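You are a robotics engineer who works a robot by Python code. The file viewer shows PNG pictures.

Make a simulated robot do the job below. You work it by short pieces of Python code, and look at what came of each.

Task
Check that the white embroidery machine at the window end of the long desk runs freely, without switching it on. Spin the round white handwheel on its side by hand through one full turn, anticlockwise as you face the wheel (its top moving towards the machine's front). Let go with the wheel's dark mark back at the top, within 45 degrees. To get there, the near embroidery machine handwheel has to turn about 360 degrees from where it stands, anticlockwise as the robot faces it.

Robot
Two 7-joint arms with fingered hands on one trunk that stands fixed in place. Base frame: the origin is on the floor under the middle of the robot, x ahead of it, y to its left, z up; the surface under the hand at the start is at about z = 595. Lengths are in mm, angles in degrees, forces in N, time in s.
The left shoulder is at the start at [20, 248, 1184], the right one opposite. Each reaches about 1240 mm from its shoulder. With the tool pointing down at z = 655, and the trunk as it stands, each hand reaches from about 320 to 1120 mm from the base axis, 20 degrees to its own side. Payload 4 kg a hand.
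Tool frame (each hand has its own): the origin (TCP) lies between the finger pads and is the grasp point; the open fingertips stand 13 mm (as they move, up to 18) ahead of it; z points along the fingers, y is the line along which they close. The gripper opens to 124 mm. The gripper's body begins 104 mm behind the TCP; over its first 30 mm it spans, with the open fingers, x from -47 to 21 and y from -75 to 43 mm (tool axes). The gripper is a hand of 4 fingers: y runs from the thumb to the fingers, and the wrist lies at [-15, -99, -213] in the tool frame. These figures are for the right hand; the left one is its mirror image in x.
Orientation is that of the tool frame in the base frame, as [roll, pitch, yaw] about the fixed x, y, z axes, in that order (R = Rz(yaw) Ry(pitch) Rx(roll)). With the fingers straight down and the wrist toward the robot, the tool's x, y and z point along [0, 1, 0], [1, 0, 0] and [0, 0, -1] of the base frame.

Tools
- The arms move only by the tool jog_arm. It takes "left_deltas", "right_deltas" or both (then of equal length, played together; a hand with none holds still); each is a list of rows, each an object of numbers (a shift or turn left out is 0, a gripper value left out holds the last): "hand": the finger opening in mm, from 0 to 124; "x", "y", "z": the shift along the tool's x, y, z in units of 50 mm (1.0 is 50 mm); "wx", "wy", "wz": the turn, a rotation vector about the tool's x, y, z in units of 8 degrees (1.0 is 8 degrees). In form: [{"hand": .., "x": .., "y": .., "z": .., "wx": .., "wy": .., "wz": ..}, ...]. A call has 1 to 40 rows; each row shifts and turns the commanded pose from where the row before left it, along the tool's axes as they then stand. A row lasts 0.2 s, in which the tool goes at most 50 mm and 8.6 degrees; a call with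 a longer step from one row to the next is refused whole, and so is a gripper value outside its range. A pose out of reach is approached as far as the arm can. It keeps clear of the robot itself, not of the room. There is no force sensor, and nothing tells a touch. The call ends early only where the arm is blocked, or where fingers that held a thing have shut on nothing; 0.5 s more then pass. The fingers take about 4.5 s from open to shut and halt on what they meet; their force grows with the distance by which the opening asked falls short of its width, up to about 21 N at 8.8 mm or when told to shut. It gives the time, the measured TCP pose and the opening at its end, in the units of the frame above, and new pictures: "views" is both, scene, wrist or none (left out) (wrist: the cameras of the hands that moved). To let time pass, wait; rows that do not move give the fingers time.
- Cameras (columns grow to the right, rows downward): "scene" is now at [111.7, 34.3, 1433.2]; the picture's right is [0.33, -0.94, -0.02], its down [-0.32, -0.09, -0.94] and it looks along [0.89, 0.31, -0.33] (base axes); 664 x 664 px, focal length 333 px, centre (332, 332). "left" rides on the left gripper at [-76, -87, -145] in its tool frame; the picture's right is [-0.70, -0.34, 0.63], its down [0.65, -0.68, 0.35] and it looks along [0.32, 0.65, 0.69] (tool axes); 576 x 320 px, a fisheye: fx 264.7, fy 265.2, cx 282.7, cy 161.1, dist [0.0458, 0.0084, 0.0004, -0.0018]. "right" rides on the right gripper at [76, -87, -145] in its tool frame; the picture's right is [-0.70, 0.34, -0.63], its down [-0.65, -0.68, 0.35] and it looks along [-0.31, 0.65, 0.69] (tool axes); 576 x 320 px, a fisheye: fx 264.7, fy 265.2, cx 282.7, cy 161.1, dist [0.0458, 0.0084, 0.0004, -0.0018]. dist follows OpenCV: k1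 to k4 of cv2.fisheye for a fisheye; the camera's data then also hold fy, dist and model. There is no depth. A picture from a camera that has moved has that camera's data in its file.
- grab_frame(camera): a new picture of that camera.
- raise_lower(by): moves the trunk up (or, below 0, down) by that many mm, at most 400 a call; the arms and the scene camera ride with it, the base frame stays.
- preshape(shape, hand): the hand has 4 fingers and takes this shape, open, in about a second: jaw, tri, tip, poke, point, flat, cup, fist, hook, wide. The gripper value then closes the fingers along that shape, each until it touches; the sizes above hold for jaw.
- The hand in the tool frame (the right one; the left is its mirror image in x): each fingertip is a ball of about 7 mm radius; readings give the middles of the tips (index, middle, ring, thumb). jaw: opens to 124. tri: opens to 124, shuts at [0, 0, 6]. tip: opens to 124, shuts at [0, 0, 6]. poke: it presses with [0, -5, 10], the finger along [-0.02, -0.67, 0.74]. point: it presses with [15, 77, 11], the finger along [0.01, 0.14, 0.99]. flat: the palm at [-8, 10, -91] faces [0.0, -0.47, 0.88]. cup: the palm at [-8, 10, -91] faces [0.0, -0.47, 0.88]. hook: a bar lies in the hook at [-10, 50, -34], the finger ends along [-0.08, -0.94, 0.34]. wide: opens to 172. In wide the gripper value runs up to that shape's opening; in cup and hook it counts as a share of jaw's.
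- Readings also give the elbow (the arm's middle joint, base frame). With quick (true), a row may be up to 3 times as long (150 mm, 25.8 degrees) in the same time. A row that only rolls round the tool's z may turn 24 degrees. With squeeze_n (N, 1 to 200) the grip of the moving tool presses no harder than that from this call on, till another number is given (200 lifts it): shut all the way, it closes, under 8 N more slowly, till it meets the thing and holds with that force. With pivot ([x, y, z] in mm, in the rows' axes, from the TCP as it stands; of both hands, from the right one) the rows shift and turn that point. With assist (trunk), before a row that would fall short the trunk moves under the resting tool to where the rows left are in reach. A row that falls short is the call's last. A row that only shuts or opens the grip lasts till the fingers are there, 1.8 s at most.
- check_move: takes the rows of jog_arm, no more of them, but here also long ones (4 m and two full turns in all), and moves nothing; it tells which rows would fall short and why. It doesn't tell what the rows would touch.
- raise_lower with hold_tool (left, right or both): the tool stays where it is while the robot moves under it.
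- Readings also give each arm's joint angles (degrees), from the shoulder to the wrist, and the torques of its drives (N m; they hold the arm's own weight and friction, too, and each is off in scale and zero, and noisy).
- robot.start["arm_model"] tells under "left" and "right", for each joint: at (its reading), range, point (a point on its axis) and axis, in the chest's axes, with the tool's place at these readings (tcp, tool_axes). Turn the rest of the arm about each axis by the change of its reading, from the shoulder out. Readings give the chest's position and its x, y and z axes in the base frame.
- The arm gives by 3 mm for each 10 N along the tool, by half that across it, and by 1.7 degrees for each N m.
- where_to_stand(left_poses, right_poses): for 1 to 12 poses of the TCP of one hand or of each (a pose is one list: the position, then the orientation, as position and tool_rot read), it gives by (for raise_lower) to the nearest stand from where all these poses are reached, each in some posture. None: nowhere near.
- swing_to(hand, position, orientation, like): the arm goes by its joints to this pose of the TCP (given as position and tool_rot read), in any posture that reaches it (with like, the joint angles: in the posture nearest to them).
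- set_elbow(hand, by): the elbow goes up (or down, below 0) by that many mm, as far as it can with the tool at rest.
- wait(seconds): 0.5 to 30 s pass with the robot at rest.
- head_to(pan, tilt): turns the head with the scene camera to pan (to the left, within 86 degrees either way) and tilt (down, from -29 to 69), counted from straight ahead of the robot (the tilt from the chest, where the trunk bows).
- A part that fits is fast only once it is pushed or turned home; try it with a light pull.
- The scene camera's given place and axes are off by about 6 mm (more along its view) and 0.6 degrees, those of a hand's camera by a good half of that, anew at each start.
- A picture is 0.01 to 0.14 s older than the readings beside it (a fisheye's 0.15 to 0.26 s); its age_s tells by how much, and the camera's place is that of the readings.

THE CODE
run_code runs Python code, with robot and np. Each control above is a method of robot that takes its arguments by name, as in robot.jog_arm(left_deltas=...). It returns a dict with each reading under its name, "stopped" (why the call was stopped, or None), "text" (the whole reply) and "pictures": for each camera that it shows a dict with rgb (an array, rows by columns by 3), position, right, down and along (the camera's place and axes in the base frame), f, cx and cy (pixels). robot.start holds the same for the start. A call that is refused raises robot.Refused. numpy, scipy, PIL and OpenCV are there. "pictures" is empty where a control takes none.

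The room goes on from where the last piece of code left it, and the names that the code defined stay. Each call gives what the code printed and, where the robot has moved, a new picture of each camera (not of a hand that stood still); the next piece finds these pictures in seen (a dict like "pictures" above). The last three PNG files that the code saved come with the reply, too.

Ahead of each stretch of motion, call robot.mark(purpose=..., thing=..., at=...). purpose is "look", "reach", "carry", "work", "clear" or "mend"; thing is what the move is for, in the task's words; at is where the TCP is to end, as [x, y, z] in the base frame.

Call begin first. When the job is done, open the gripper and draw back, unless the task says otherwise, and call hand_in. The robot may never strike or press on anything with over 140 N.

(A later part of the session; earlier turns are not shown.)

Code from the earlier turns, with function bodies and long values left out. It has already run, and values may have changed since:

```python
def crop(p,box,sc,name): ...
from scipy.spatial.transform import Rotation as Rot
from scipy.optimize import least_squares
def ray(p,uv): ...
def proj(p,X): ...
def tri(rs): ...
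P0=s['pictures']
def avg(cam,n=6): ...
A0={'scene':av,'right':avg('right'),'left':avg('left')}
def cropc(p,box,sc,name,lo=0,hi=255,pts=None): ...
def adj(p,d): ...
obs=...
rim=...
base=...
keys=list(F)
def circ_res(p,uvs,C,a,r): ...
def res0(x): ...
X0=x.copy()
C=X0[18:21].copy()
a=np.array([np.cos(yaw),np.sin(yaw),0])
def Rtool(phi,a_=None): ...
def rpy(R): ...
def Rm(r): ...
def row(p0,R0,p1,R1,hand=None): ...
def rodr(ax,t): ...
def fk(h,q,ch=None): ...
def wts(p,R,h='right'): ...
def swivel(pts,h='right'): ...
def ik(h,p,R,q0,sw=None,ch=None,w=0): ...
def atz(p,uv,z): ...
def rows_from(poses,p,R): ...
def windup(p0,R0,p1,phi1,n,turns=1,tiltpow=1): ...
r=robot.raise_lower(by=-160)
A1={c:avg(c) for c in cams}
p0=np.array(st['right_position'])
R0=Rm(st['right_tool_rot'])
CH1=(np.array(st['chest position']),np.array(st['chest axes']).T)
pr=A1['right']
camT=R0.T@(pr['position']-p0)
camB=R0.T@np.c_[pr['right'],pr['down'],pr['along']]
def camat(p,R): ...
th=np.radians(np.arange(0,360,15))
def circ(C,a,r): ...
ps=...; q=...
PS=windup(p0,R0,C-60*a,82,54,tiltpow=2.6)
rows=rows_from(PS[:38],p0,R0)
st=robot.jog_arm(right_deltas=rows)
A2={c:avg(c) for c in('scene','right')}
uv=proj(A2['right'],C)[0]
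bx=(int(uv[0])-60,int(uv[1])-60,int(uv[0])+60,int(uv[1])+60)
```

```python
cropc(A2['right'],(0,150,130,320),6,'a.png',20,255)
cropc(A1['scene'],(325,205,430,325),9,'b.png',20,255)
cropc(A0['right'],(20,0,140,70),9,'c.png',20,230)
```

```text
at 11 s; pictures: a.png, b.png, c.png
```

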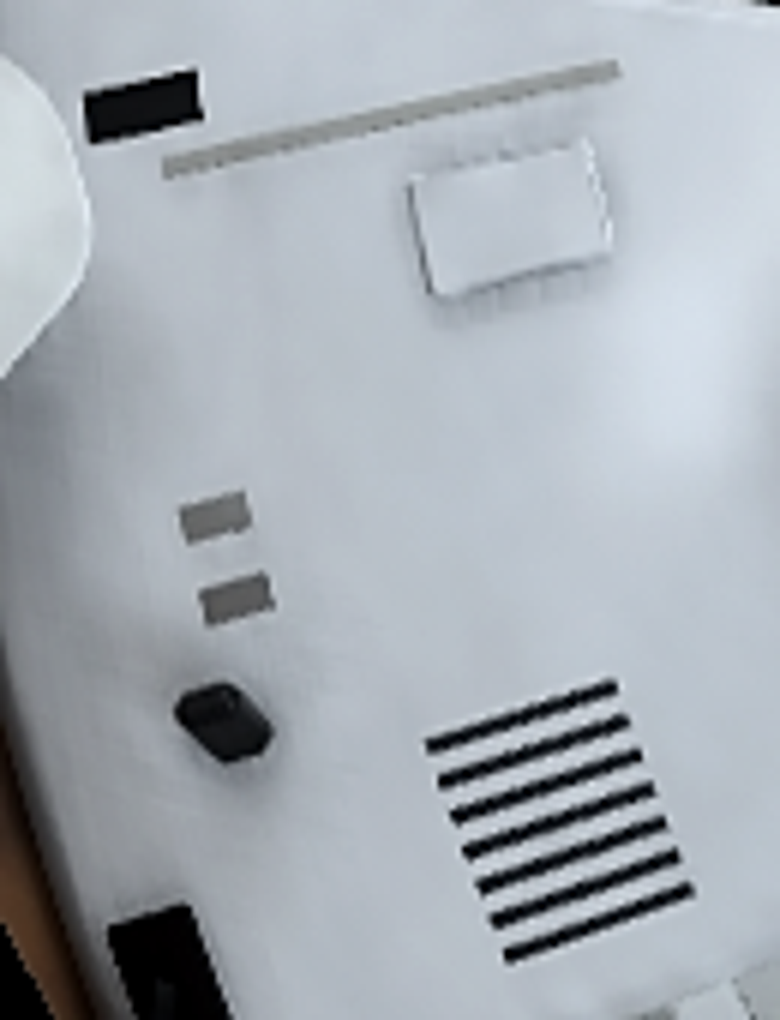

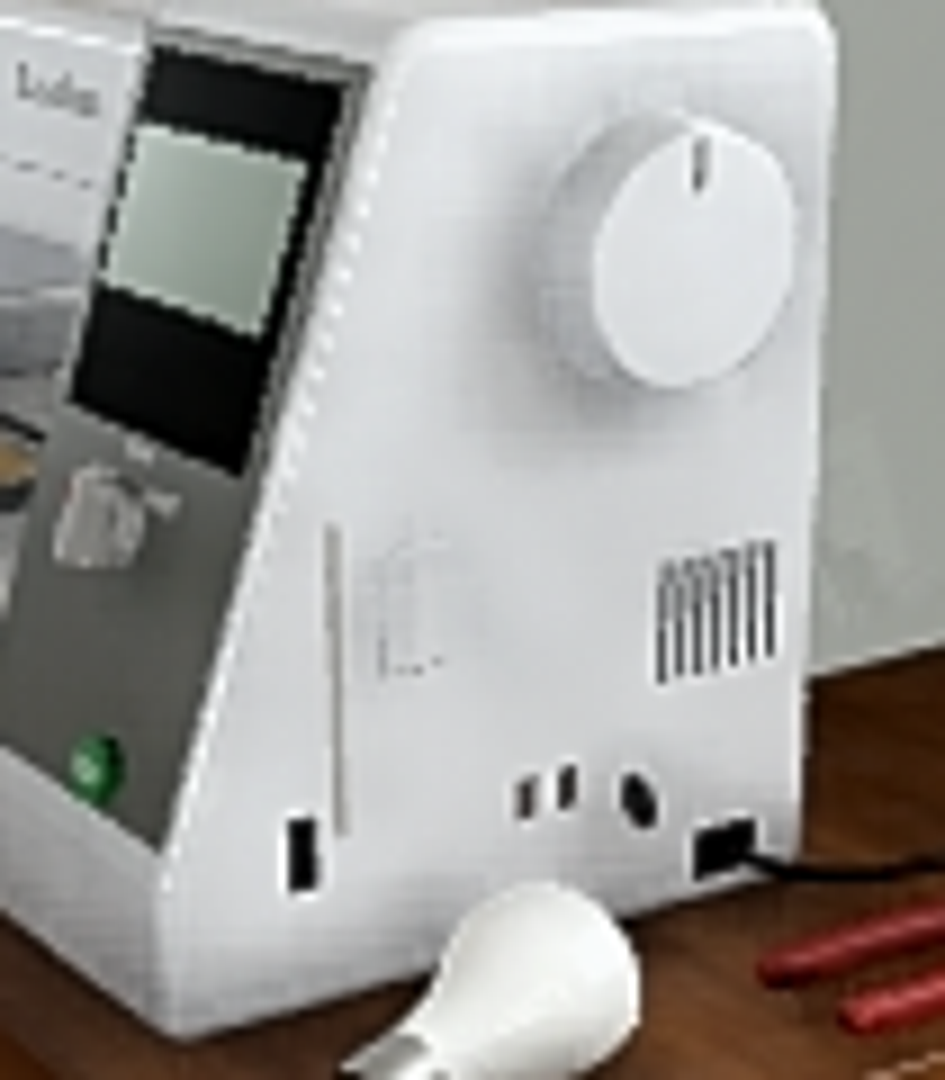

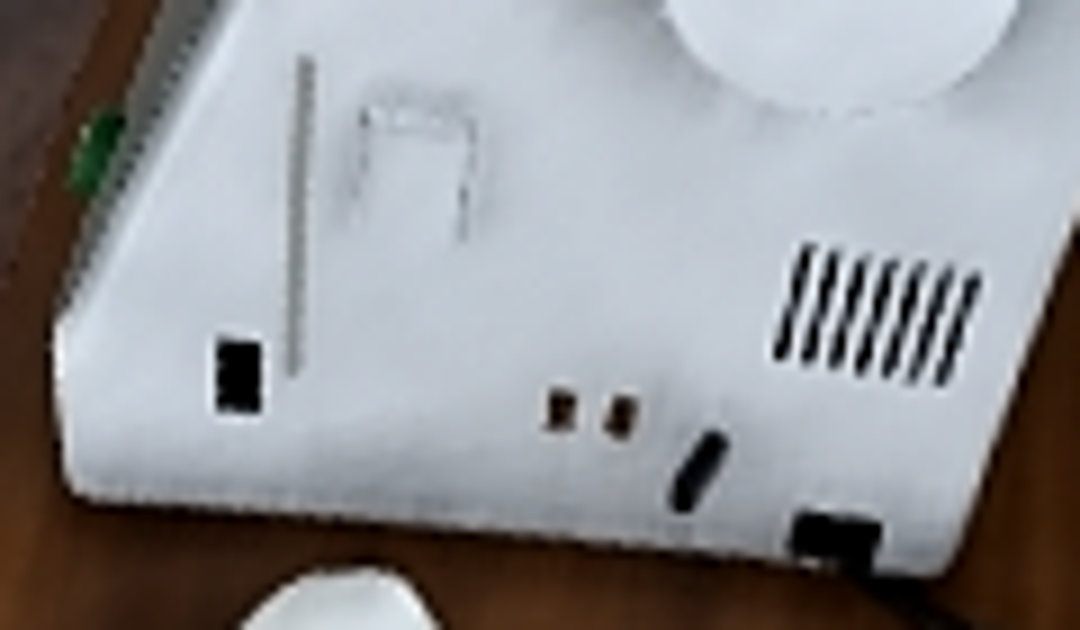

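```python
def U(d,sc,o): return {k:np.array(v)/sc+o for k,v in d.items()}
V=[]
V.append(dict(c=0,p=P0['scene'],f={**{k:obs[k][0] for k in keys},**U({'mk':(497,340)},20,(375,320))},rim=rim['scene'],base=base['scene'],sr=1.5))
V.append(dict(c=1,p=P0['right'],f={**{k:obs[k][1] for k in keys},**U({'slot':(239,376),'p1':(561,410),'p2':(621,416),'lt':(305,56),'lb':(293,377),'v1t':(808,243),'v1b':(779,362),'v7t':(975,272),'v7b':(941,386)},9,(19.5,-.5))},rim=rim['right'],sr=.8))
V.append(dict(c=2,p=P0['left'],f={k:obs[k][2] for k in keys},rim=rim['left'],base=base['left'],sr=1.2))
V.append(dict(c=0,p=A1['scene'],f=U({'slot':(302,854),'p1':(526,797),'p2':(568,787),'lt':(332,522),'lb':(341,838),'v1t':(664,563),'v1b':(662,685),'v7t':(771,541),'v7b':(768,659),'mk':(700,163)},9,(325,205)),rim=np.array([(720,120),(660,140),(612,200),(593,275),(608,345),(670,388),(740,362),(785,295),(797,220),(778,150)])/9+(325,205),sr=1.5))
V.append(dict(c=1,p=A2['right'],f={**U({'slot':(143,106),'p1':(215,517),'p2':(236,598),'lt':(619,68),'lb':(163,169),'v1t':(618,685),'v1b':(426,747),'v7t':(693,888),'v7b':(503,958)},6,(-.5,149.5)),**U({'mk':(629,464),'mo':(672,450),'mi':(585,479)},8,(119.5,162.5))},rim=np.array([(450,282),(370,302),(300,355),(252,430),(237,520),(255,610),(305,690),(380,745),(470,762),(570,742),(650,678),(692,590),(696,490),(668,405),(610,338),(530,293)])/8+(119.5,162.5),base=np.array([(192,545),(205,620),(245,690),(300,742),(198,460)])/8+(119.5,162.5),sr=.5))
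PANEL=('slot','p1','p2','vent','lt','lb','v1t','v1b','v7t','v7b'); FACE=('mk','mo','mi')
def bundle(V):
    ks=sorted({k for v in V for k in v['f']}); ks=[k for k in ks if sum(k in v['f'] for v in V)>1]
    nV=len(V)
    def res(x):
        C=x[18:21]; yaw=np.radians(x[21]); r=x[22]; h=x[23]; rb=x[24]; a=np.array([np.cos(yaw),np.sin(yaw),0])
        dv=x[25:25+6*nV].reshape(-1,6); Xs=dict(zip(ks,x[25+6*nV:].reshape(-1,3)))
        out=[x[0:3]/[4,4,7],x[3:6]/.4,x[6:9]/2.5,x[9:12]/.3,x[12:15]/2.5,x[15:18]/.3,(dv/[.6,.6,.6,.12,.12,.12]).ravel()]
        for v,d in zip(V,dv):
            p=adj(adj(v['p'],x[6*v['c']:6*v['c']+6]),d)
            for k,uv in v['f'].items():
                if k in Xs: out.append((proj(p,Xs[k])[0]-uv)/(.35 if k in PANEL+FACE else 1))
            if 'rim' in v: out.append(circ_res(p,v['rim'],C,a,r)/v['sr'])
            if 'base' in v: out.append(circ_res(p,v['base'],C+a*h,a,rb)/v['sr']/2)
        for k in ks:
            if k in PANEL: out.append([((Xs[k]-C)@a-h)/.7])
            if k in FACE: out.append([((Xs[k]-C)@a)/.7])
        return np.concatenate(out)
    x0=np.r_[np.zeros(18),X0[18:25],np.zeros(6*nV),np.concatenate([tri([ray(v['p'],v['f'][k]) for v in V if k in v['f']])[0] for k in ks])]
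    so=least_squares(res,x0); x=so.x; cov=np.linalg.inv(so.jac.T@so.jac)
    print(x[:18].reshape(3,6)); print(x[18:25],np.sqrt(np.diag(cov))[18:25],so.cost,len(so.fun)-len(x)); print(x[25:25+6*nV].reshape(-1,6))
    return x
X1=bundle(V)
C=X1[18:21].copy(); yaw=np.radians(X1[21]); a=np.array([np.cos(yaw),np.sin(yaw),0])
pc=np.array(st['right_position']);Rc=Rm(st['right_tool_rot'])
for ph1 in(82,88,95,105,120,135):
    ps=windup(pc,Rc,C-60*a,ph1,12,turns=0,tiltpow=2)+[(C,Rtool(ph1-15*k)) for k in range(0,25)]
    print(ph1,robot.check_move(right_deltas=rows_from(ps,pc,Rc))['text'].split('\n')[0][:220])
```

```text
[[-1.46 -3.14  5.77  0.22 -0.25 -0.21]
 [ 0.71 -1.36  1.04  0.12  0.07  0.01]
 [-0.5  -0.48  0.24 -0.01  0.1  -0.  ]]
[1098.37  167.14 1055.03   45.24   37.04   25.42   40.31] [1.36 2.01 1.75 0.34 0.2  0.59 0.46] 18.792183030823033 146
[[-0.04 -0.04 -0.07 -0.01 -0.04 -0.01]
 [ 0.12  0.07  0.09 -0.02  0.02  0.01]
 [-0.03 -0.03  0.01 -0.    0.02 -0.  ]
 [ 0.01 -0.03  0.12  0.03  0.01 -0.01]
 [-0.08 -0.15 -0.03  0.04 -0.01 -0.  ]]
82 every row is in reach
88 every row is in reach
95 every row is in reach
105 every row is in reach
120 right hand would fall short: row 20, 21, 22, 23, 24, 25, 26, 27, 28, 29, 30, 31, 32 (row 20: joint 7 at its end (1 is at the shoulder); short by 0.0 mm and 11.0 degrees; another posture of the arm reaches the last pose; 
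135 right hand would fall short: row 21, 22, 23, 24, 25, 26, 27, 28, 29, 30, 31, 32, 33 (row 21: joint 7 at its end (1 is at the shoulder); short by 1.0 mm and 11.0 degrees; another posture of the arm reaches the last pose;
at 11 s; pictures: scene
```

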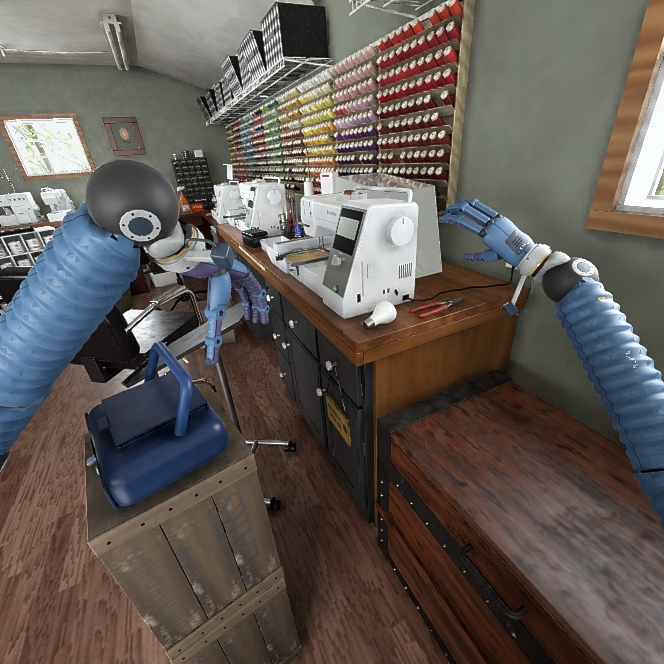

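```python
ps=windup(pc,Rc,C-50*a,88,16,turns=0,tiltpow=2)
st=robot.jog_arm(right_deltas=rows_from(ps,pc,Rc)); print(st['text']); print(ps[-1][0],rpy(ps[-1][1]))
A3={c:avg(c) for c in('scene','right')}; st3=st
pa=adj(A3['right'],X1[6:12]); uv=proj(pa,C)[0]; print(uv)
bx=(int(uv[0])-70,int(uv[1])-70,int(uv[0])+70,int(uv[1])+70); print(bx)
cropc(A3['right'],bx,7,'a.png',40,255,proj(pa,circ(C,a,37)))
cropc(A3['right'],(0,140,170,320),6,'b.png',20,255)
```

```text
time_s: 15.4
left_position: [576.2, 347.5, 1003.1]
left_tool_rot: [180.0, 0.3, 89.9]
left_gripper_width: 123.8
left_shape: jaw
left_fingertips: [[-8.3, 69.2, 5.5], [9.4, 69.3, 4.6], [26.4, 70.0, -0.3], [-0.4, -69.2, 1.2]]
left_joint angles: [72.2, 58.5, -23.0, 131.3, 69.5, -111.0, 50.1]
left_joint torques: [26.53, 11.38, 10.28, -0.21, -1.04, 0.3, 0.19]
left_elbow: [316.3, 684.9, 902.0]
right_position: [1062.3, 128.9, 1055.1]
right_tool_rot: [86.1, -88.2, 139.0]
right_gripper_width: 104.3
right_shape: jaw
right_fingertips: [[7.3, 58.5, 5.4], [-9.6, 58.8, 5.3], [-24.9, 60.1, 0.0], [-0.1, -60.1, 3.5]]
right_joint angles: [73.3, -0.7, -35.3, 75.3, -14.4, -46.9, 129.1]
right_joint torques: [51.6, -3.87, 6.36, 12.08, -0.56, 0.77, 0.29]
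right_elbow: [522.2, -220.5, 792.5]
right joints allow a turn about the tool's z of: [130.0, -50.0]
trunk travel left (down, up): [-182.0, 296.0]
chest position: [20.2, 3.7, 1020.9]
chest axes: [[0.9771, -0.0007, -0.213], [0.0, 1.0, -0.0035], [0.213, 0.0034, 0.9771]]
head pan, tilt: [19.1, 16.5]
[1063.16  131.64 1055.03] [ 90.   -88.   135.24]
[230.61 233.73]
(160, 163, 300, 303)
at 15 s; pictures: scene, right, a.png, b.png
```

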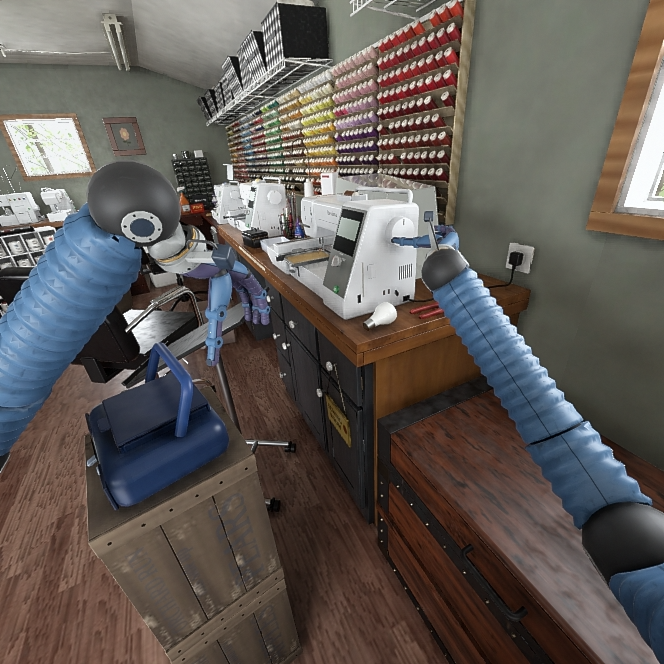

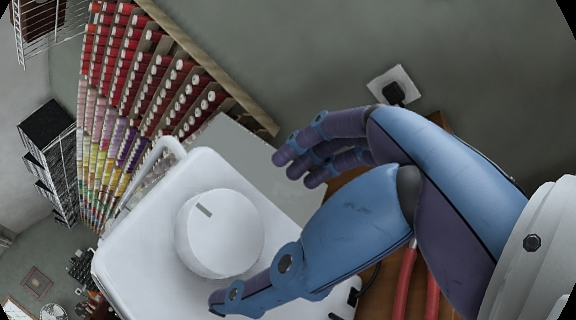

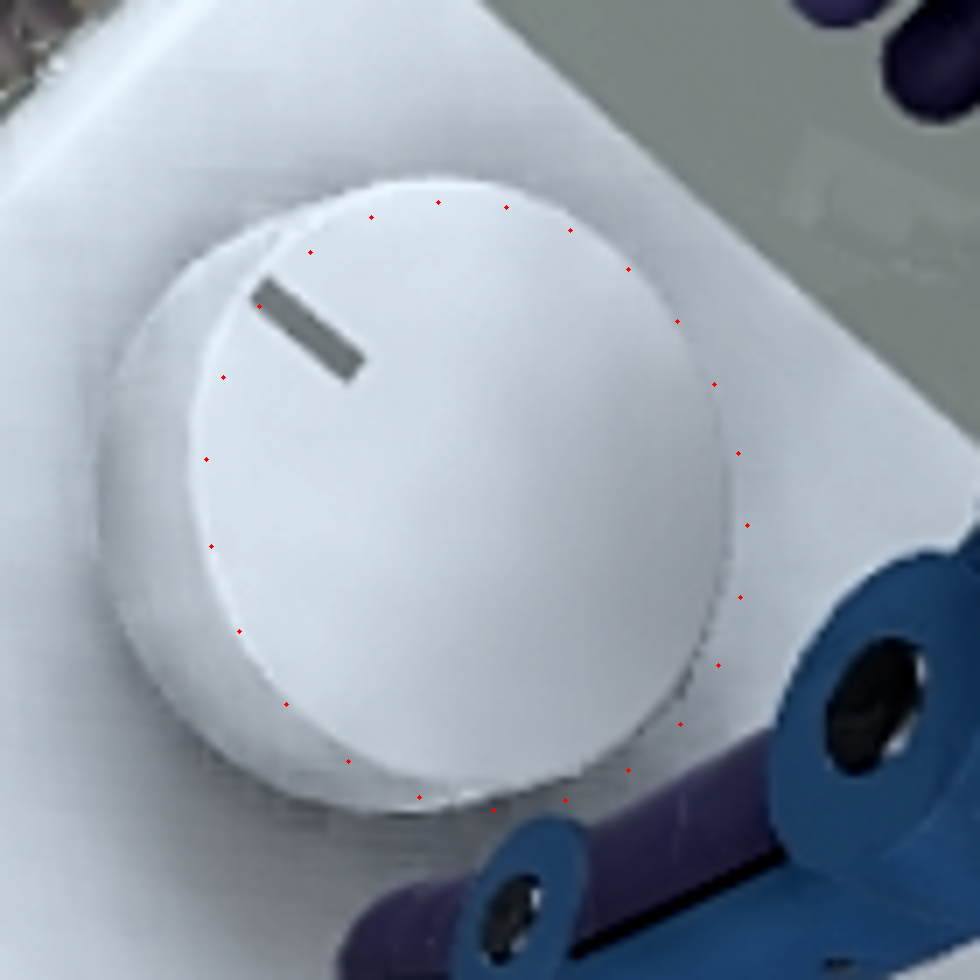

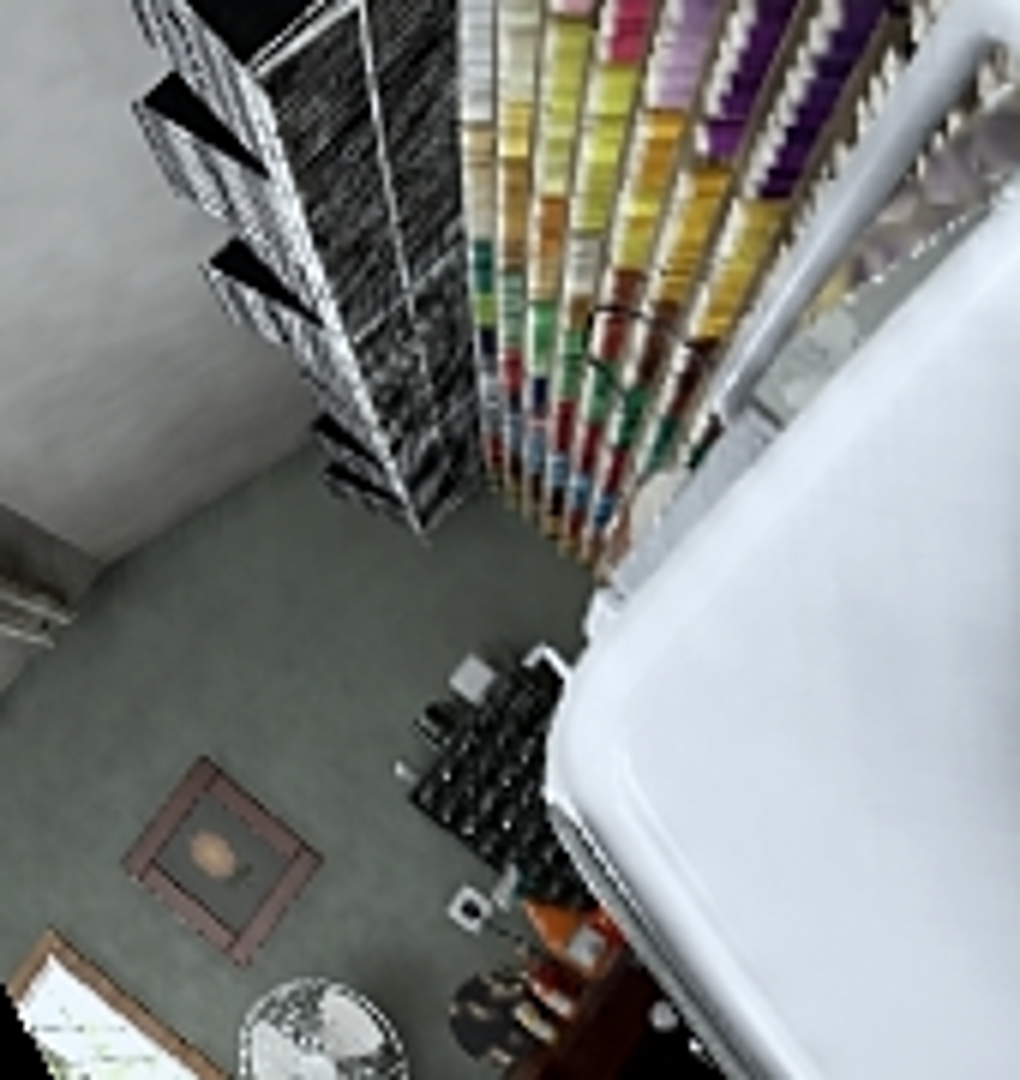

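```python
o3=(159.5,162.5)
V.append(dict(c=1,p=A3['right'],f=U({'mk':(308,330),'mo':(259,287),'mi':(358,373)},7,o3),rim=np.array([(440,176),(350,194),(270,255),(212,340),(190,450),(203,560),(245,660),(320,740),(420,785),(570,778),(660,725),(715,630),(731,520),(718,400),(675,300),(610,228),(530,186)])/7+o3,base=np.array([(98,500),(110,610),(160,705),(240,778),(340,810),(120,370),(170,285),(240,232)])/7+o3,sr=.4))
X2=bundle(V)
C=X2[18:21].copy(); yaw=np.radians(X2[21]); a=np.array([np.cos(yaw),np.sin(yaw),0])
pc=np.array(st['right_position']);Rc=Rm(st['right_tool_rot'])
print('wheel in tool',Rc.T@(C-pc))
for stp in(10,12,15):
    ps=[(C+2*a,Rtool(88-stp*k)) for k in range(0,360//stp+1)]
    print(stp,robot.check_move(right_deltas=rows_from(ps,pc,Rc))['text'].split('\n')[0][:320])
CH1=(np.array(st['chest position']),np.array(st['chest axes']).T)
print(swivel(fk('right',st['right_joint angles'],CH1)[2]),fk('right',st['right_joint angles'],CH1)[0])
for sw in(25,35,45):
    q=np.array(st['right_joint angles']); print(sw)
    for ph in range(88,-40,-5):
        q,e=ik('right',C,Rtool(ph),q,sw,CH1)
        if ph%3==1: print(ph,q.round(0),fk('right',q,CH1)[2][3].round(0))
tips=np.array(st['right_fingertips'])@Rc.T+pc
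cropc(A3['right'],(190,130,350,320),5,'a.png',0,200,proj(adj(A3['right'],X2[6:12]),tips))
```

```text
[[-0.98 -3.5   6.97  0.3  -0.13 -0.17]
 [ 2.64 -0.98  2.19  0.11  0.04 -0.04]
 [-0.22 -1.5   0.31  0.16  0.13  0.05]]
[1097.01  164.51 1056.93   44.9    36.89   25.17   40.13] [1.09 1.13 0.71 0.29 0.19 0.56 0.33] 43.71577937014267 177
[[-0.04 -0.   -0.06 -0.03 -0.03 -0.01]
 [-0.03  0.04  0.03 -0.   -0.02  0.03]
 [-0.01 -0.09  0.02  0.03  0.02  0.01]
 [ 0.02 -0.07  0.11  0.06  0.02 -0.01]
 [ 0.48 -0.4  -0.43  0.06  0.05  0.02]
 [-0.3   0.3   0.53 -0.04 -0.02 -0.06]]
wheel in tool [ 1.74 -0.5  49.73]
10 right hand would fall short: row 8, 9, 10, 11, 12, 13, 14, 15, 16, 17, 18, 19, 20, 21, 22, 23, 24, 25, 26, 27, 28, 29 (row 8: joint 7 at its end (1 is at the shoulder); short by 1.0 mm and 7.0 degrees; another posture of the arm reaches the last pose; with assist the robot looks for a place from which the rows are in r
12 right hand would fall short: row 7, 8, 9, 10, 11, 12, 13, 14, 15, 16, 17, 18, 19, 20, 21, 22, 23 (row 7: joint 7 at its end (1 is at the shoulder); short by 0.0 mm and 9.0 degrees; another posture of the arm reaches the last pose; with assist the robot looks for a place from which the rows are in reach)
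15 right hand would fall short: row 6, 7, 8, 9, 10, 11, 12, 13, 14, 15, 16, 17, 18 (row 6: joint 7 at its end (1 is at the shoulder); short by 0.0 mm and 13.0 degrees; another posture of the arm reaches the last pose; with assist the robot looks for a place from which the rows are in reach)
30.286625560161905 [1057.66  127.69 1063.08]
25
88 [ 76.  -7. -31.  64. -19. -41. 128.] [ 528. -162.  816.]
73 [ 74.  -7. -32.  63. -30. -32. 125.] [ 524. -167.  805.]
58 [ 74.  -6. -32.  62. -44. -23. 127.] [ 522. -172.  799.]
43 [ 74.  -5. -31.  60. -69. -14. 139.] [ 523. -178.  798.]
28 [  74.   -5.  -31.   57. -124.  -10.  183.] [ 525. -183.  803.]
13 [  75.   -5.  -30.   53. -173.  -16.  219.] [ 530. -187.  813.]
-2 [  77.   -4.  -29.   49. -194.  -25.  228.] [ 537. -190.  828.]
-17 [  80.   -4.  -29.   45. -207.  -34.  228.] [ 544. -192.  848.]
-32 [  82.   -4.  -28.   41. -217.  -43.  224.] [ 552. -193.  871.]
35
88 [ 79.  -3. -40.  64. -17. -43. 136.] [ 540. -195.  836.]
73 [ 77.  -3. -40.  63. -29. -35. 134.] [ 537. -199.  825.]
58 [ 77.  -2. -40.  62. -44. -26. 136.] [ 534. -204.  819.]
43 [ 76.  -2. -40.  60. -67. -19. 146.] [ 534. -208.  817.]
28 [  77.   -1.  -40.   57. -106.  -15.  173.] [ 536. -212.  821.]
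13 [  78.   -1.  -39.   53. -149.  -17.  204.] [ 540. -214.  830.]
-2 [  80.   -1.  -39.   49. -176.  -24.  218.] [ 545. -216.  844.]
-17 [  82.   -1.  -38.   45. -192.  -33.  221.] [ 551. -215.  862.]
-32 [  84.   -1.  -37.   41. -204.  -41.  219.] [ 557. -213.  883.]
45
88 [ 82.   1. -48.  64. -14. -44. 144.] [ 551. -225.  862.]
73 [ 81.   1. -49.  63. -27. -37. 142.] [ 548. -228.  851.]
58 [ 80.   1. -49.  62. -42. -30. 144.] [ 546. -232.  844.]
43 [ 80.   2. -49.  60. -64. -24. 152.] [ 545. -235.  841.]
28 [ 80.   2. -49.  57. -94. -20. 170.] [ 546. -237.  844.]
13 [  81.    2.  -48.   53. -130.  -20.  193.] [ 548. -238.  851.]
-2 [  82.    2.  -48.   49. -158.  -25.  208.] [ 552. -238.  863.]
-17 [  84.    2.  -47.   45. -177.  -32.  214.] [ 557. -235.  879.]
-32 [  86.    1.  -47.   41. -191.  -40.  214.] [ 562. -231.  899.]
at 15 s; pictures: scene, a.png
```

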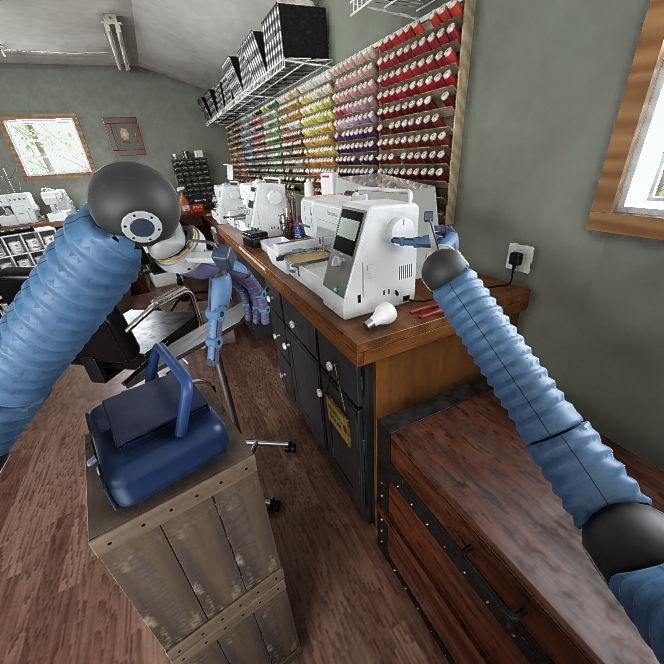

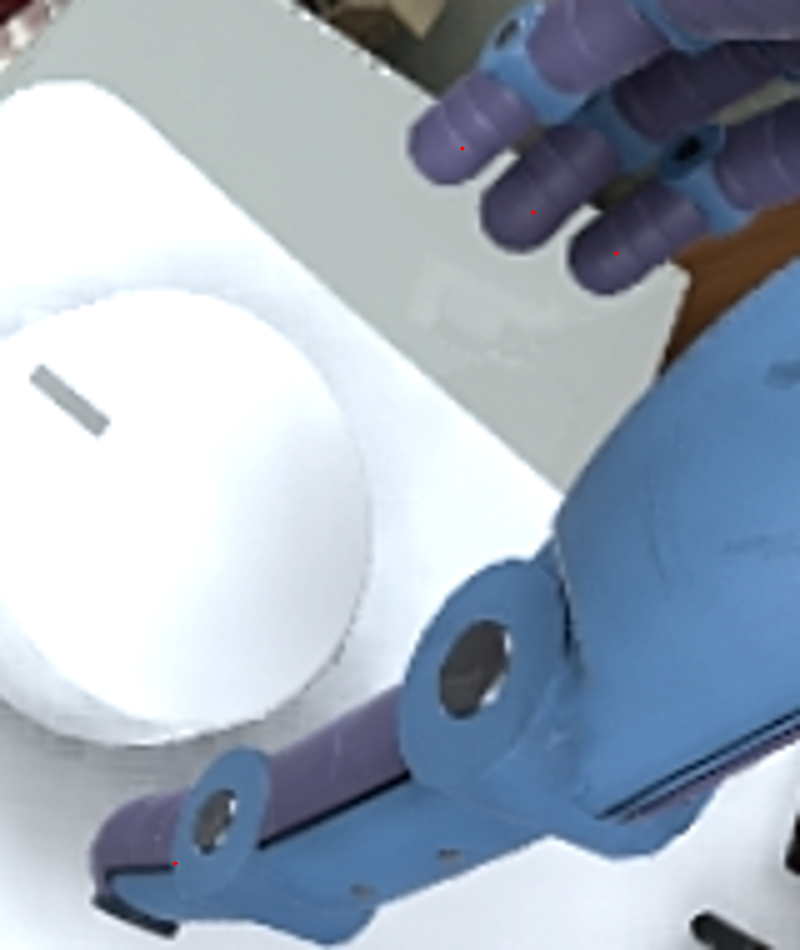

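```python
def grip(phi,lean,depth=11.):
    R=Rtool(phi)@Rot.from_euler('x',lean,degrees=True).as_matrix()
    return (C+depth*a-R@np.array([0,0,5.5]),R)
for lean in(0,2,4,6,8,10,12,14,16,20,24):
    out=[]
    for stp in(4,8.4):
        ps=[grip(88-stp*k,lean) for k in range(0,39)]
        out.append(robot.check_move(right_deltas=rows_from(ps,pc,Rc))['text'].split('\n')[0][:45])
    ps=[grip(88-24*k,lean) for k in range(0,16)]
    out.append(robot.check_move(right_deltas=rows_from(ps,pc,Rc))['text'].split('\n')[0][:45])
    print(lean,out)
for sw in(-5,0,5,10,15):
    q=np.array(st['right_joint angles']); o=[]
    for ph in range(88,0,-4):
        q,e=ik('right',*grip(ph,0),q,sw,CH1); o.append((abs(q[5]),ph,q.round(0),fk('right',q,CH1)[2][3].round(0)))
    print(sw,min(o,key=lambda t:t[0]),q.round(0))
```

```text
0 ['right hand would fall short: row 18, 19, 20, ', 'right hand would fall short: row 9, 10, 11, 1', 'right hand would fall short: row 4, 5, 6, 7, ']
2 ['right hand would fall short: row 18, 19, 20, ', 'every row is in reach', 'right hand would fall short: row 4, 5, 6, 7, ']
4 ['every row is in reach', 'every row is in reach', 'every row is in reach']
6 ['every row is in reach', 'every row is in reach', 'right hand would fall short: row 16 (row 16: ']
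8 ['every row is in reach', 'every row is in reach', 'right hand would fall short: row 16 (row 16: ']
10 ['every row is in reach', 'every row is in reach', 'right hand would fall short: row 16 (row 16: ']
12 ['every row is in reach', 'every row is in reach', 'right hand would fall short: row 16 (row 16: ']
14 ['every row is in reach', 'every row is in reach', 'right hand would fall short: row 16 (row 16: ']
16 ['every row is in reach', 'every row is in reach', 'right hand would fall short: row 16 (row 16: ']
20 ['every row is in reach', 'every row is in reach', 'every row is in reach']
24 ['every row is in reach', 'every row is in reach', 'every row is in reach']
-5 (np.float64(2.1446269618191423), 44, array([ 70., -19.,  -6.,  58.,   7.,  -2.,  38.]), array([487., -72., 784.])) [ 74. -16.  -3.  49. -58.  29.  71.]
0 (np.float64(0.27644137772329647), 40, array([ 70., -17., -10.,  58.,  41.,   0.,   5.]), array([494., -92., 784.])) [ 74. -14.  -7.  49. -51.  27.  69.]
5 (np.float64(2.7109652828509967), 36, array([  71.,  -14.,  -14.,   57., -162.,   -3.,  209.]), array([ 502., -111.,  786.])) [  74.  -12.  -12.   49. -223.  -25.  245.]
10 (np.float64(4.259125537689639), 36, array([  72.,  -12.,  -18.,   57., -124.,   -4.,  176.]), array([ 508., -128.,  789.])) [  75.  -10.  -16.   49. -215.  -24.  241.]
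15 (np.float64(6.485401979041779), 36, array([  72.,  -10.,  -23.,   57., -108.,   -6.,  164.]), array([ 514., -144.,  793.])) [  75.   -8.  -21.   49. -206.  -23.  237.]
at 15 s; pictures: scene
```

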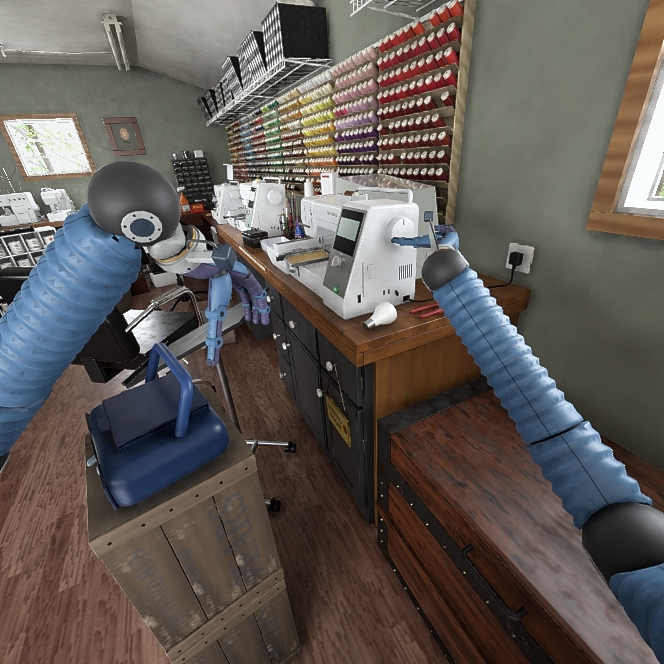

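```python
def grip(phi,lean,depth=10.):
    R=Rtool(phi)@Rot.from_euler('x',lean,degrees=True).as_matrix()
    return (C+depth*a-R@np.array([-.6,-.5,5.5]),R)
def interp(p0,R0,p1,R1,ts):
    w=Rot.from_matrix(R0.T@R1).as_rotvec(); return [(p0+(p1-p0)*t,R0@Rot.from_rotvec(w*t).as_matrix()) for t in ts]
G=grip(94,4.5)
print(robot.check_move(right_deltas=rows_from([grip(94-10*k,4.5) for k in range(37)],pc,Rc))['text'].split('\n')[0])
rows=rows_from(interp(pc,Rc,*G,[.3,.6,.85,1]),pc,Rc); rows[0]['hand']=94.
robot.mark(purpose='reach',thing='embroidery machine handwheel',at=[float(v) for v in G[0]])
st=robot.jog_arm(right_deltas=rows); print(st['text']); print(G[0],rpy(G[1]))
def rel(st):
    p=np.array(st['right_position']);R=Rm(st['right_tool_rot']); B=Rtool(0)
    t=(np.array(st['right_fingertips'])@R.T+p-C)@B
    print('tips (left,up,depth,radius)\n',np.c_[t,np.hypot(t[:,0],t[:,1])]); return p,R
pc,Rc=rel(st)
A4={c:avg(c) for c in('scene','right')}
cropc(A4['right'],(190,130,370,320),5,'a.png',0,255,proj(adj(A4['right'],X2[6:12]),circ(C,a,37)))
cropc(A4['scene'],(365,195,455,275),10,'b.png')
```

```text
every row is in reach
time_s: 17.0
left_position: [576.2, 347.4, 1003.2]
left_tool_rot: [180.0, 0.3, 89.9]
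left_gripper_width: 123.8
left_shape: jaw
left_fingertips: [[-8.3, 69.2, 5.5], [9.4, 69.3, 4.6], [26.4, 70.0, -0.3], [-0.4, -69.2, 1.2]]
left_joint angles: [72.2, 58.5, -23.0, 131.3, 69.5, -111.0, 50.1]
left_joint torques: [26.4, 11.81, 10.78, -1.36, -0.85, 0.38, 0.19]
left_elbow: [316.3, 684.9, 902.0]
right_position: [1102.9, 169.6, 1057.8]
right_tool_rot: [-84.9, -86.0, -46.0]
right_gripper_width: 94.7
right_shape: jaw
right_fingertips: [[8.6, 54.0, 4.7], [-9.3, 54.0, 4.4], [-24.8, 54.8, 0.1], [-0.8, -55.2, 3.8]]
right_joint angles: [80.8, -1.1, -41.9, 64.0, -6.4, -42.4, 136.6]
right_joint torques: [53.25, -1.5, 7.21, 12.78, -0.55, 0.87, 0.31]
right_elbow: [545.7, -214.4, 852.9]
right joints allow a turn about the tool's z of: [140.0, -40.0]
trunk travel left (down, up): [-182.0, 296.0]
chest position: [20.4, 3.7, 1020.8]
chest axes: [[0.977, -0.0007, -0.2133], [0.0, 1.0, -0.0035], [0.2133, 0.0035, 0.977]]
head pan, tilt: [19.1, 16.5]
[1100.92  167.04 1057.46] [-85.5 -86.  -45.1]
tips (left,up,depth,radius)
 [[-54.54   5.73  16.39  54.84]
 [-53.31 -12.13  16.12  54.67]
 [-53.34 -27.68  11.9   60.09]
 [ 54.7    3.93   7.51  54.84]]
at 17 s; pictures: scene, right, a.png, b.png
```

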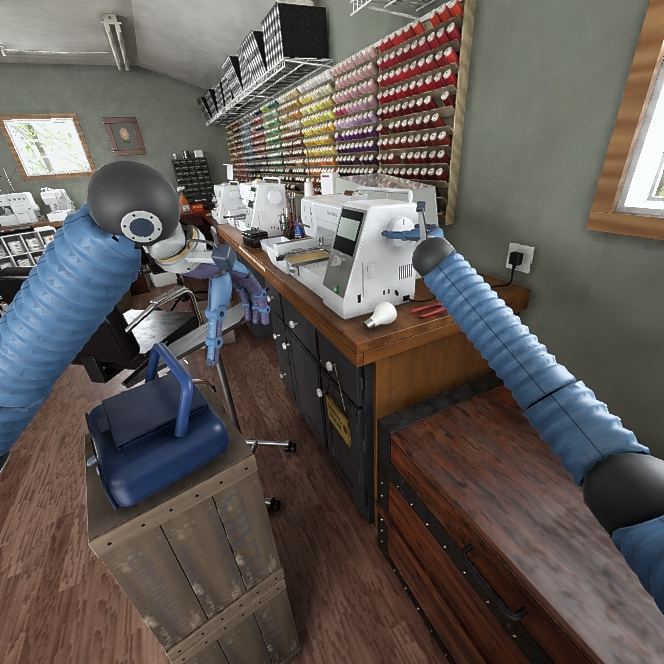

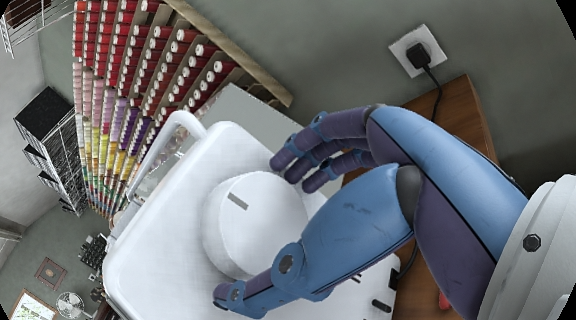

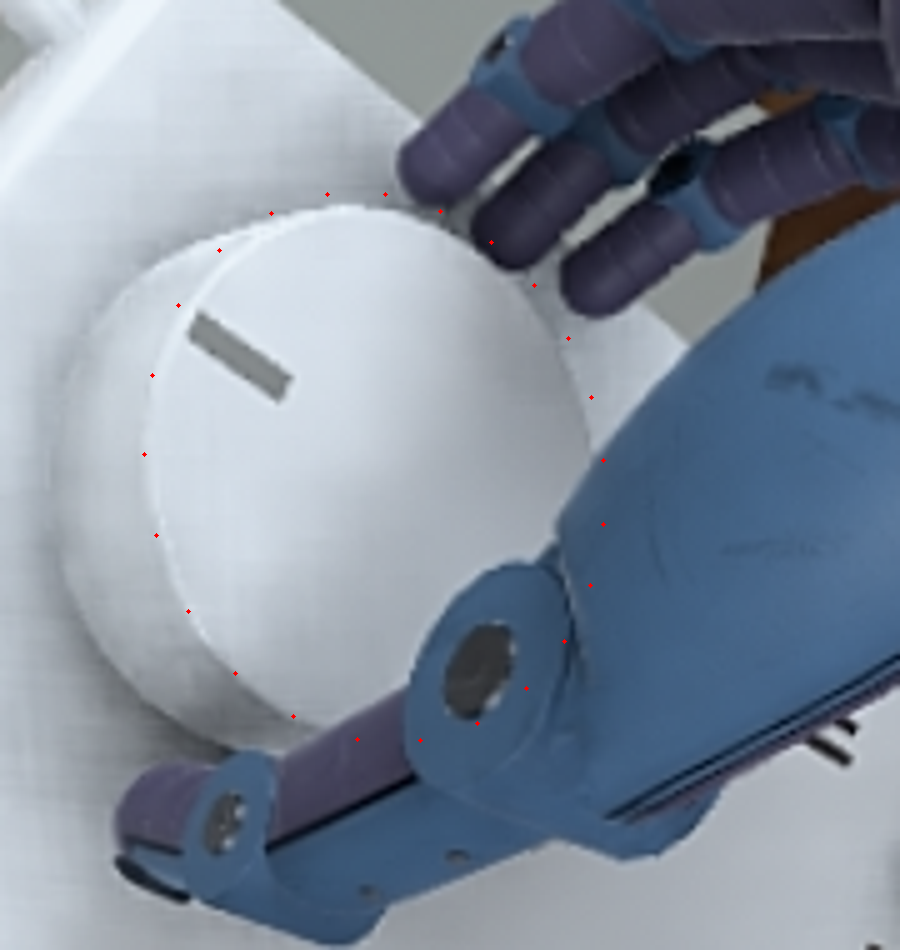

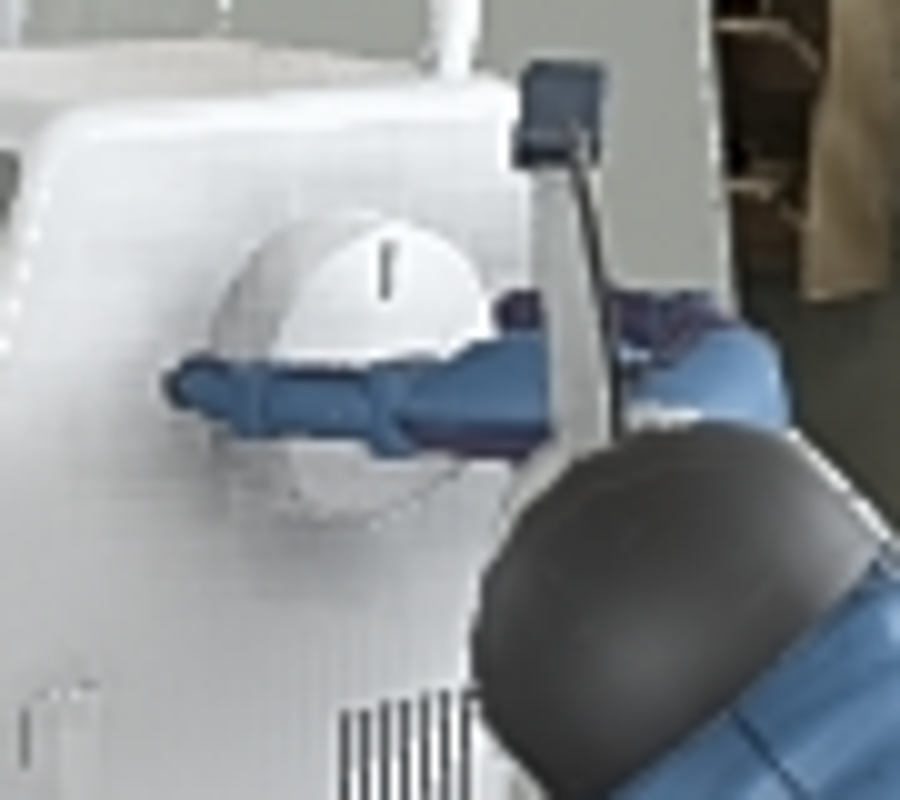

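```python
o4=(189.5,129.5)
V.append(dict(c=1,p=A4['right'],f=U({'mk':(241,356),'mo':(192,321),'mi':(289,391)},5,o4),rim=np.array([(350,204),(270,226),(205,282),(162,355),(145,440),(156,540),(195,632),(255,698),(420,214),(520,285),(562,350),(590,440)])/5+o4,base=np.array([(52,470),(65,575),(105,665),(175,735),(70,350),(125,277)])/5+o4,sr=.4))
import inspect
def bundle2(V,sp=1.2):
    ks=sorted({k for v in V for k in v['f']}); ks=[k for k in ks if sum(k in v['f'] for v in V)>1]; nV=len(V)
    def res(x):
        C=x[18:21]; yaw=np.radians(x[21]); r=x[22]; h=x[23]; rb=x[24]; a=np.array([np.cos(yaw),np.sin(yaw),0])
        dv=x[25:25+6*nV].reshape(-1,6); Xs=dict(zip(ks,x[25+6*nV:].reshape(-1,3)))
        out=[x[0:3]/[4,4,7],x[3:6]/.4,x[6:9]/2.5,x[9:12]/.3,x[12:15]/2.5,x[15:18]/.3,(dv/[sp,sp,sp,.12,.12,.12]).ravel()]
        for v,d in zip(V,dv):
            p=adj(adj(v['p'],x[6*v['c']:6*v['c']+6]),d)
            for k,uv in v['f'].items():
                if k in Xs: out.append((proj(p,Xs[k])[0]-uv)/(.35 if k in PANEL+FACE else 1))
            if 'rim' in v: out.append(circ_res(p,v['rim'],C,a,r)/v['sr'])
            if 'base' in v: out.append(circ_res(p,v['base'],C+a*h,a,rb)/v['sr']/2)
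        for k in ks:
            if k in PANEL: out.append([((Xs[k]-C)@a-h)/.7])
            if k in FACE: out.append([((Xs[k]-C)@a)/.7])
        return np.concatenate(out)
    x0=np.r_[np.zeros(18),X0[18:25],np.zeros(6*nV),np.concatenate([tri([ray(v['p'],v['f'][k]) for v in V if k in v['f']])[0] for k in ks])]
    so=least_squares(res,x0); x=so.x; cov=np.linalg.inv(so.jac.T@so.jac)
    print(x[6:12]); print(x[18:25],np.sqrt(np.diag(cov))[18:25],so.cost)
    for v,d in zip(V,x[25:25+6*nV].reshape(-1,6)): print('view shift',adj(v['p'],d)['position']-v['p']['position'])
    return x
X3=bundle2(V)
for stp in(4,8.2,10):
    ps=[grip(94-stp*k,4.5) for k in range(1,37)]
    print(stp,robot.check_move(right_deltas=rows_from(ps,*G))['text'].split('\n')[0][:150])
for lean in(-4,-2,0,1,2,3,4,5,6):
    ps=[grip(94-8.2*k,lean) for k in range(1,20)]
    print('lean',lean,robot.check_move(right_deltas=rows_from(ps,*G))['text'].split('\n')[0][:50])
```

```text
[ 2.12 -1.52  0.95  0.08  0.16 -0.16]
[1097.01  165.04 1056.62   45.04   36.97   25.16   40.32] [1.31 1.27 0.92 0.27 0.2  0.54 0.32] 50.61602020546809
view shift [-0.22  0.13  0.2 ]
view shift [-0.01 -0.15  0.08]
view shift [ 0.19 -0.12  0.11]
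view shift [ 0.42  0.04 -0.02]
view shift [-1.13 -0.27  0.13]
view shift [ 1.37  1.1  -0.83]
view shift [-0.62 -0.73  0.34]
4 right hand would fall short: row 19, 20, 21, 23, 24, 25, 26, 27, 28, 29, 30, 31, 32, 33, 34, 35, 36 (row 19: joint 7 at its end (1 is at the shoulder)
8.2 every row is in reach
10 every row is in reach
lean -4 right hand would fall short: row 9, 10, 11, 12, 13
lean -2 right hand would fall short: row 9, 10, 11, 12, 13
lean 0 right hand would fall short: row 9, 10, 11, 12, 13
lean 1 right hand would fall short: row 9, 10, 11, 12, 13
lean 2 right hand would fall short: row 9, 10, 11, 12, 13
lean 3 right hand would fall short: row 9, 10, 11, 12, 13
lean 4 right hand would fall short: row 10, 11, 12, 13, 1
lean 5 right hand would fall short: row 10, 11, 12, 13, 1
lean 6 every row is in reach
at 17 s; pictures: scene
```

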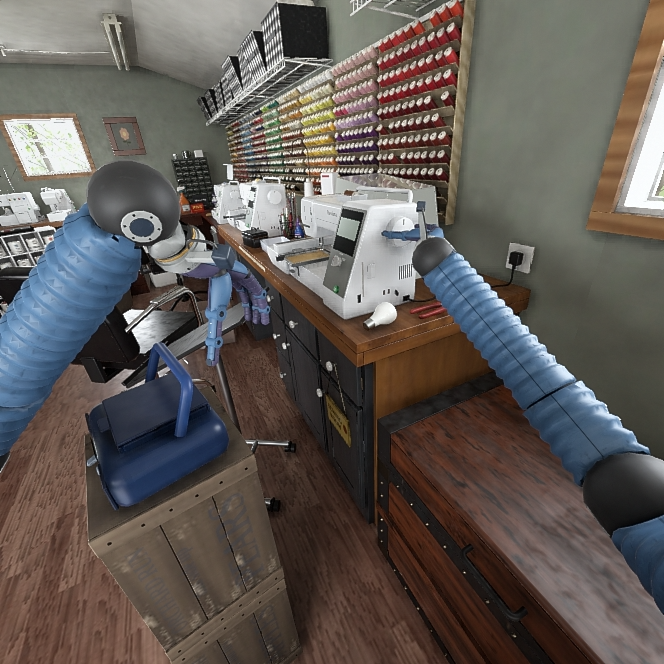

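```python
st=robot.set_elbow(hand='right',by=-35)
for k in('stopped','right_position','right_tool_rot','right_joint angles','right_elbow'): print(k,st[k])
print([l for l in st['text'].split('\n') if 'allow' in l or 'elbow' in l])
C=X3[18:21].copy(); yaw=np.radians(X3[21]); a=np.array([np.cos(yaw),np.sin(yaw),0])
pc,Rc=rel(st)
for stp in(4,8.2,10):
    ps=[grip(94-stp*k,4.5) for k in range(1,37)]
    print(stp,robot.check_move(right_deltas=rows_from(ps,*G))['text'].split('\n')[0][:150])
for lean in(-4,-2,0,1,2,3,4,5,6):
    ps=[grip(94-8.2*k,lean) for k in range(1,20)]
    print('lean',lean,robot.check_move(right_deltas=rows_from(ps,*G))['text'].split('\n')[0][:50])
```

```text
stopped None
right_position [1102.9, 168.1, 1056.5]
right_tool_rot [-84.5, -86.1, -46.4]
right_joint angles [76.4, -7.4, -29.2, 64.0, -9.6, -41.2, 124.1]
right_elbow [531.2, -164.1, 820.7]
['left_elbow: [317.9, 684.3, 903.5]', 'right_elbow: [531.2, -164.1, 820.7]']
tips (left,up,depth,radius)
 [[-56.     4.83  14.83  56.21]
 [-54.8  -13.03  14.57  56.33]
 [-54.85 -28.57  10.36  61.85]
 [ 52.89   3.62   6.13  53.02]]
4 every row is in reach
8.2 every row is in reach
10 every row is in reach
lean -4 right hand would fall short: row 9, 10, 11, 12, 13
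lean -2 right hand would fall short: row 9, 10, 11, 12, 13
lean 0 right hand would fall short: row 9, 10, 11, 12, 13
lean 1 right hand would fall short: row 9, 10, 11, 12, 13
lean 2 every row is in reach
lean 3 every row is in reach
lean 4 every row is in reach
lean 5 every row is in reach
lean 6 every row is in reach
at 18 s; pictures: scene
```

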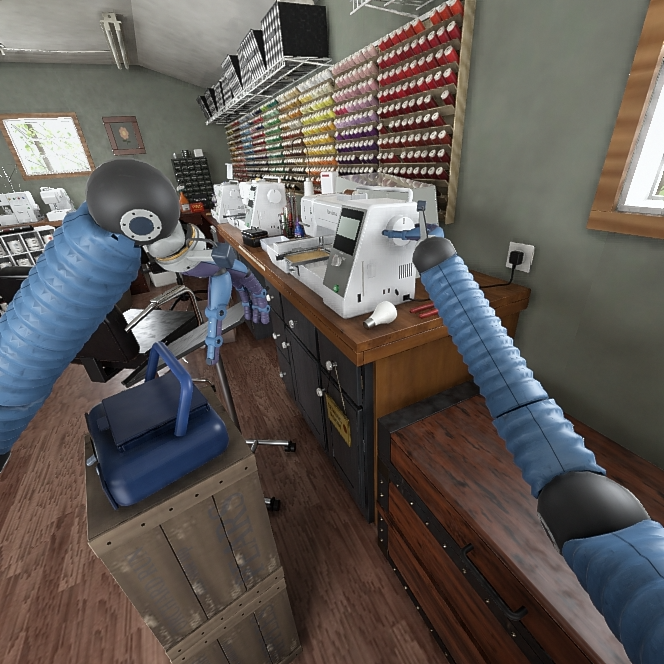

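```python
robot.mark(purpose='reach',thing='embroidery machine handwheel',at=[float(v) for v in G[0]])
st=robot.jog_arm(right_deltas=[{'hand':63.}])
for k in('stopped','right_position','right_tool_rot','right_gripper_width','right_fingertips','right_joint angles','right_joint torques','right_elbow'): print(k,st[k])
pc,Rc=rel(st)
print(robot.check_move(right_deltas=[{'x':0.}])['text'])
print(np.array(st['right_fingertips'])@G[1].T+G[0])
A5={c:avg(c,3) for c in('scene','right')}
cropc(A5['right'],(190,130,370,320),5,'a.png',0,255)
```

```text
stopped None
right_position [1100.8, 168.6, 1056.8]
right_tool_rot [-84.2, -86.0, -46.7]
right_gripper_width 78.7
right_fingertips [[8.2, 40.9, 5.2], [-8.9, 41.1, 4.2], [-24.7, 36.7, 0.7], [-0.2, -45.9, 7.3]]
right_joint angles [76.3, -7.4, -29.2, 64.1, -9.7, -41.2, 124.2]
right_joint torques [54.03, -4.02, 4.53, 11.62, -0.57, 0.92, 0.13]
right_elbow [528.9, -164.1, 822.4]
tips (left,up,depth,radius)
 [[-41.07   5.56  13.27  41.44]
 [-40.15 -11.52  12.33  41.77]
 [-34.91 -27.     8.56  44.14]
 [ 46.04   3.22   9.23  46.15]]
every row is in reach
right fingertips at the last pose, as now bent (base frame): [[1136.0, 145.0, 1062.0], [1136.0, 145.0, 1045.0], [1128.0, 146.0, 1030.0], [1071.0, 204.0, 1060.0]]
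[[1135.69  144.04 1062.83]
 [1134.35  144.   1045.75]
 [1127.96  144.98 1030.27]
 [1070.89  202.39 1060.5 ]]
at 20 s; pictures: scene, right, a.png
```

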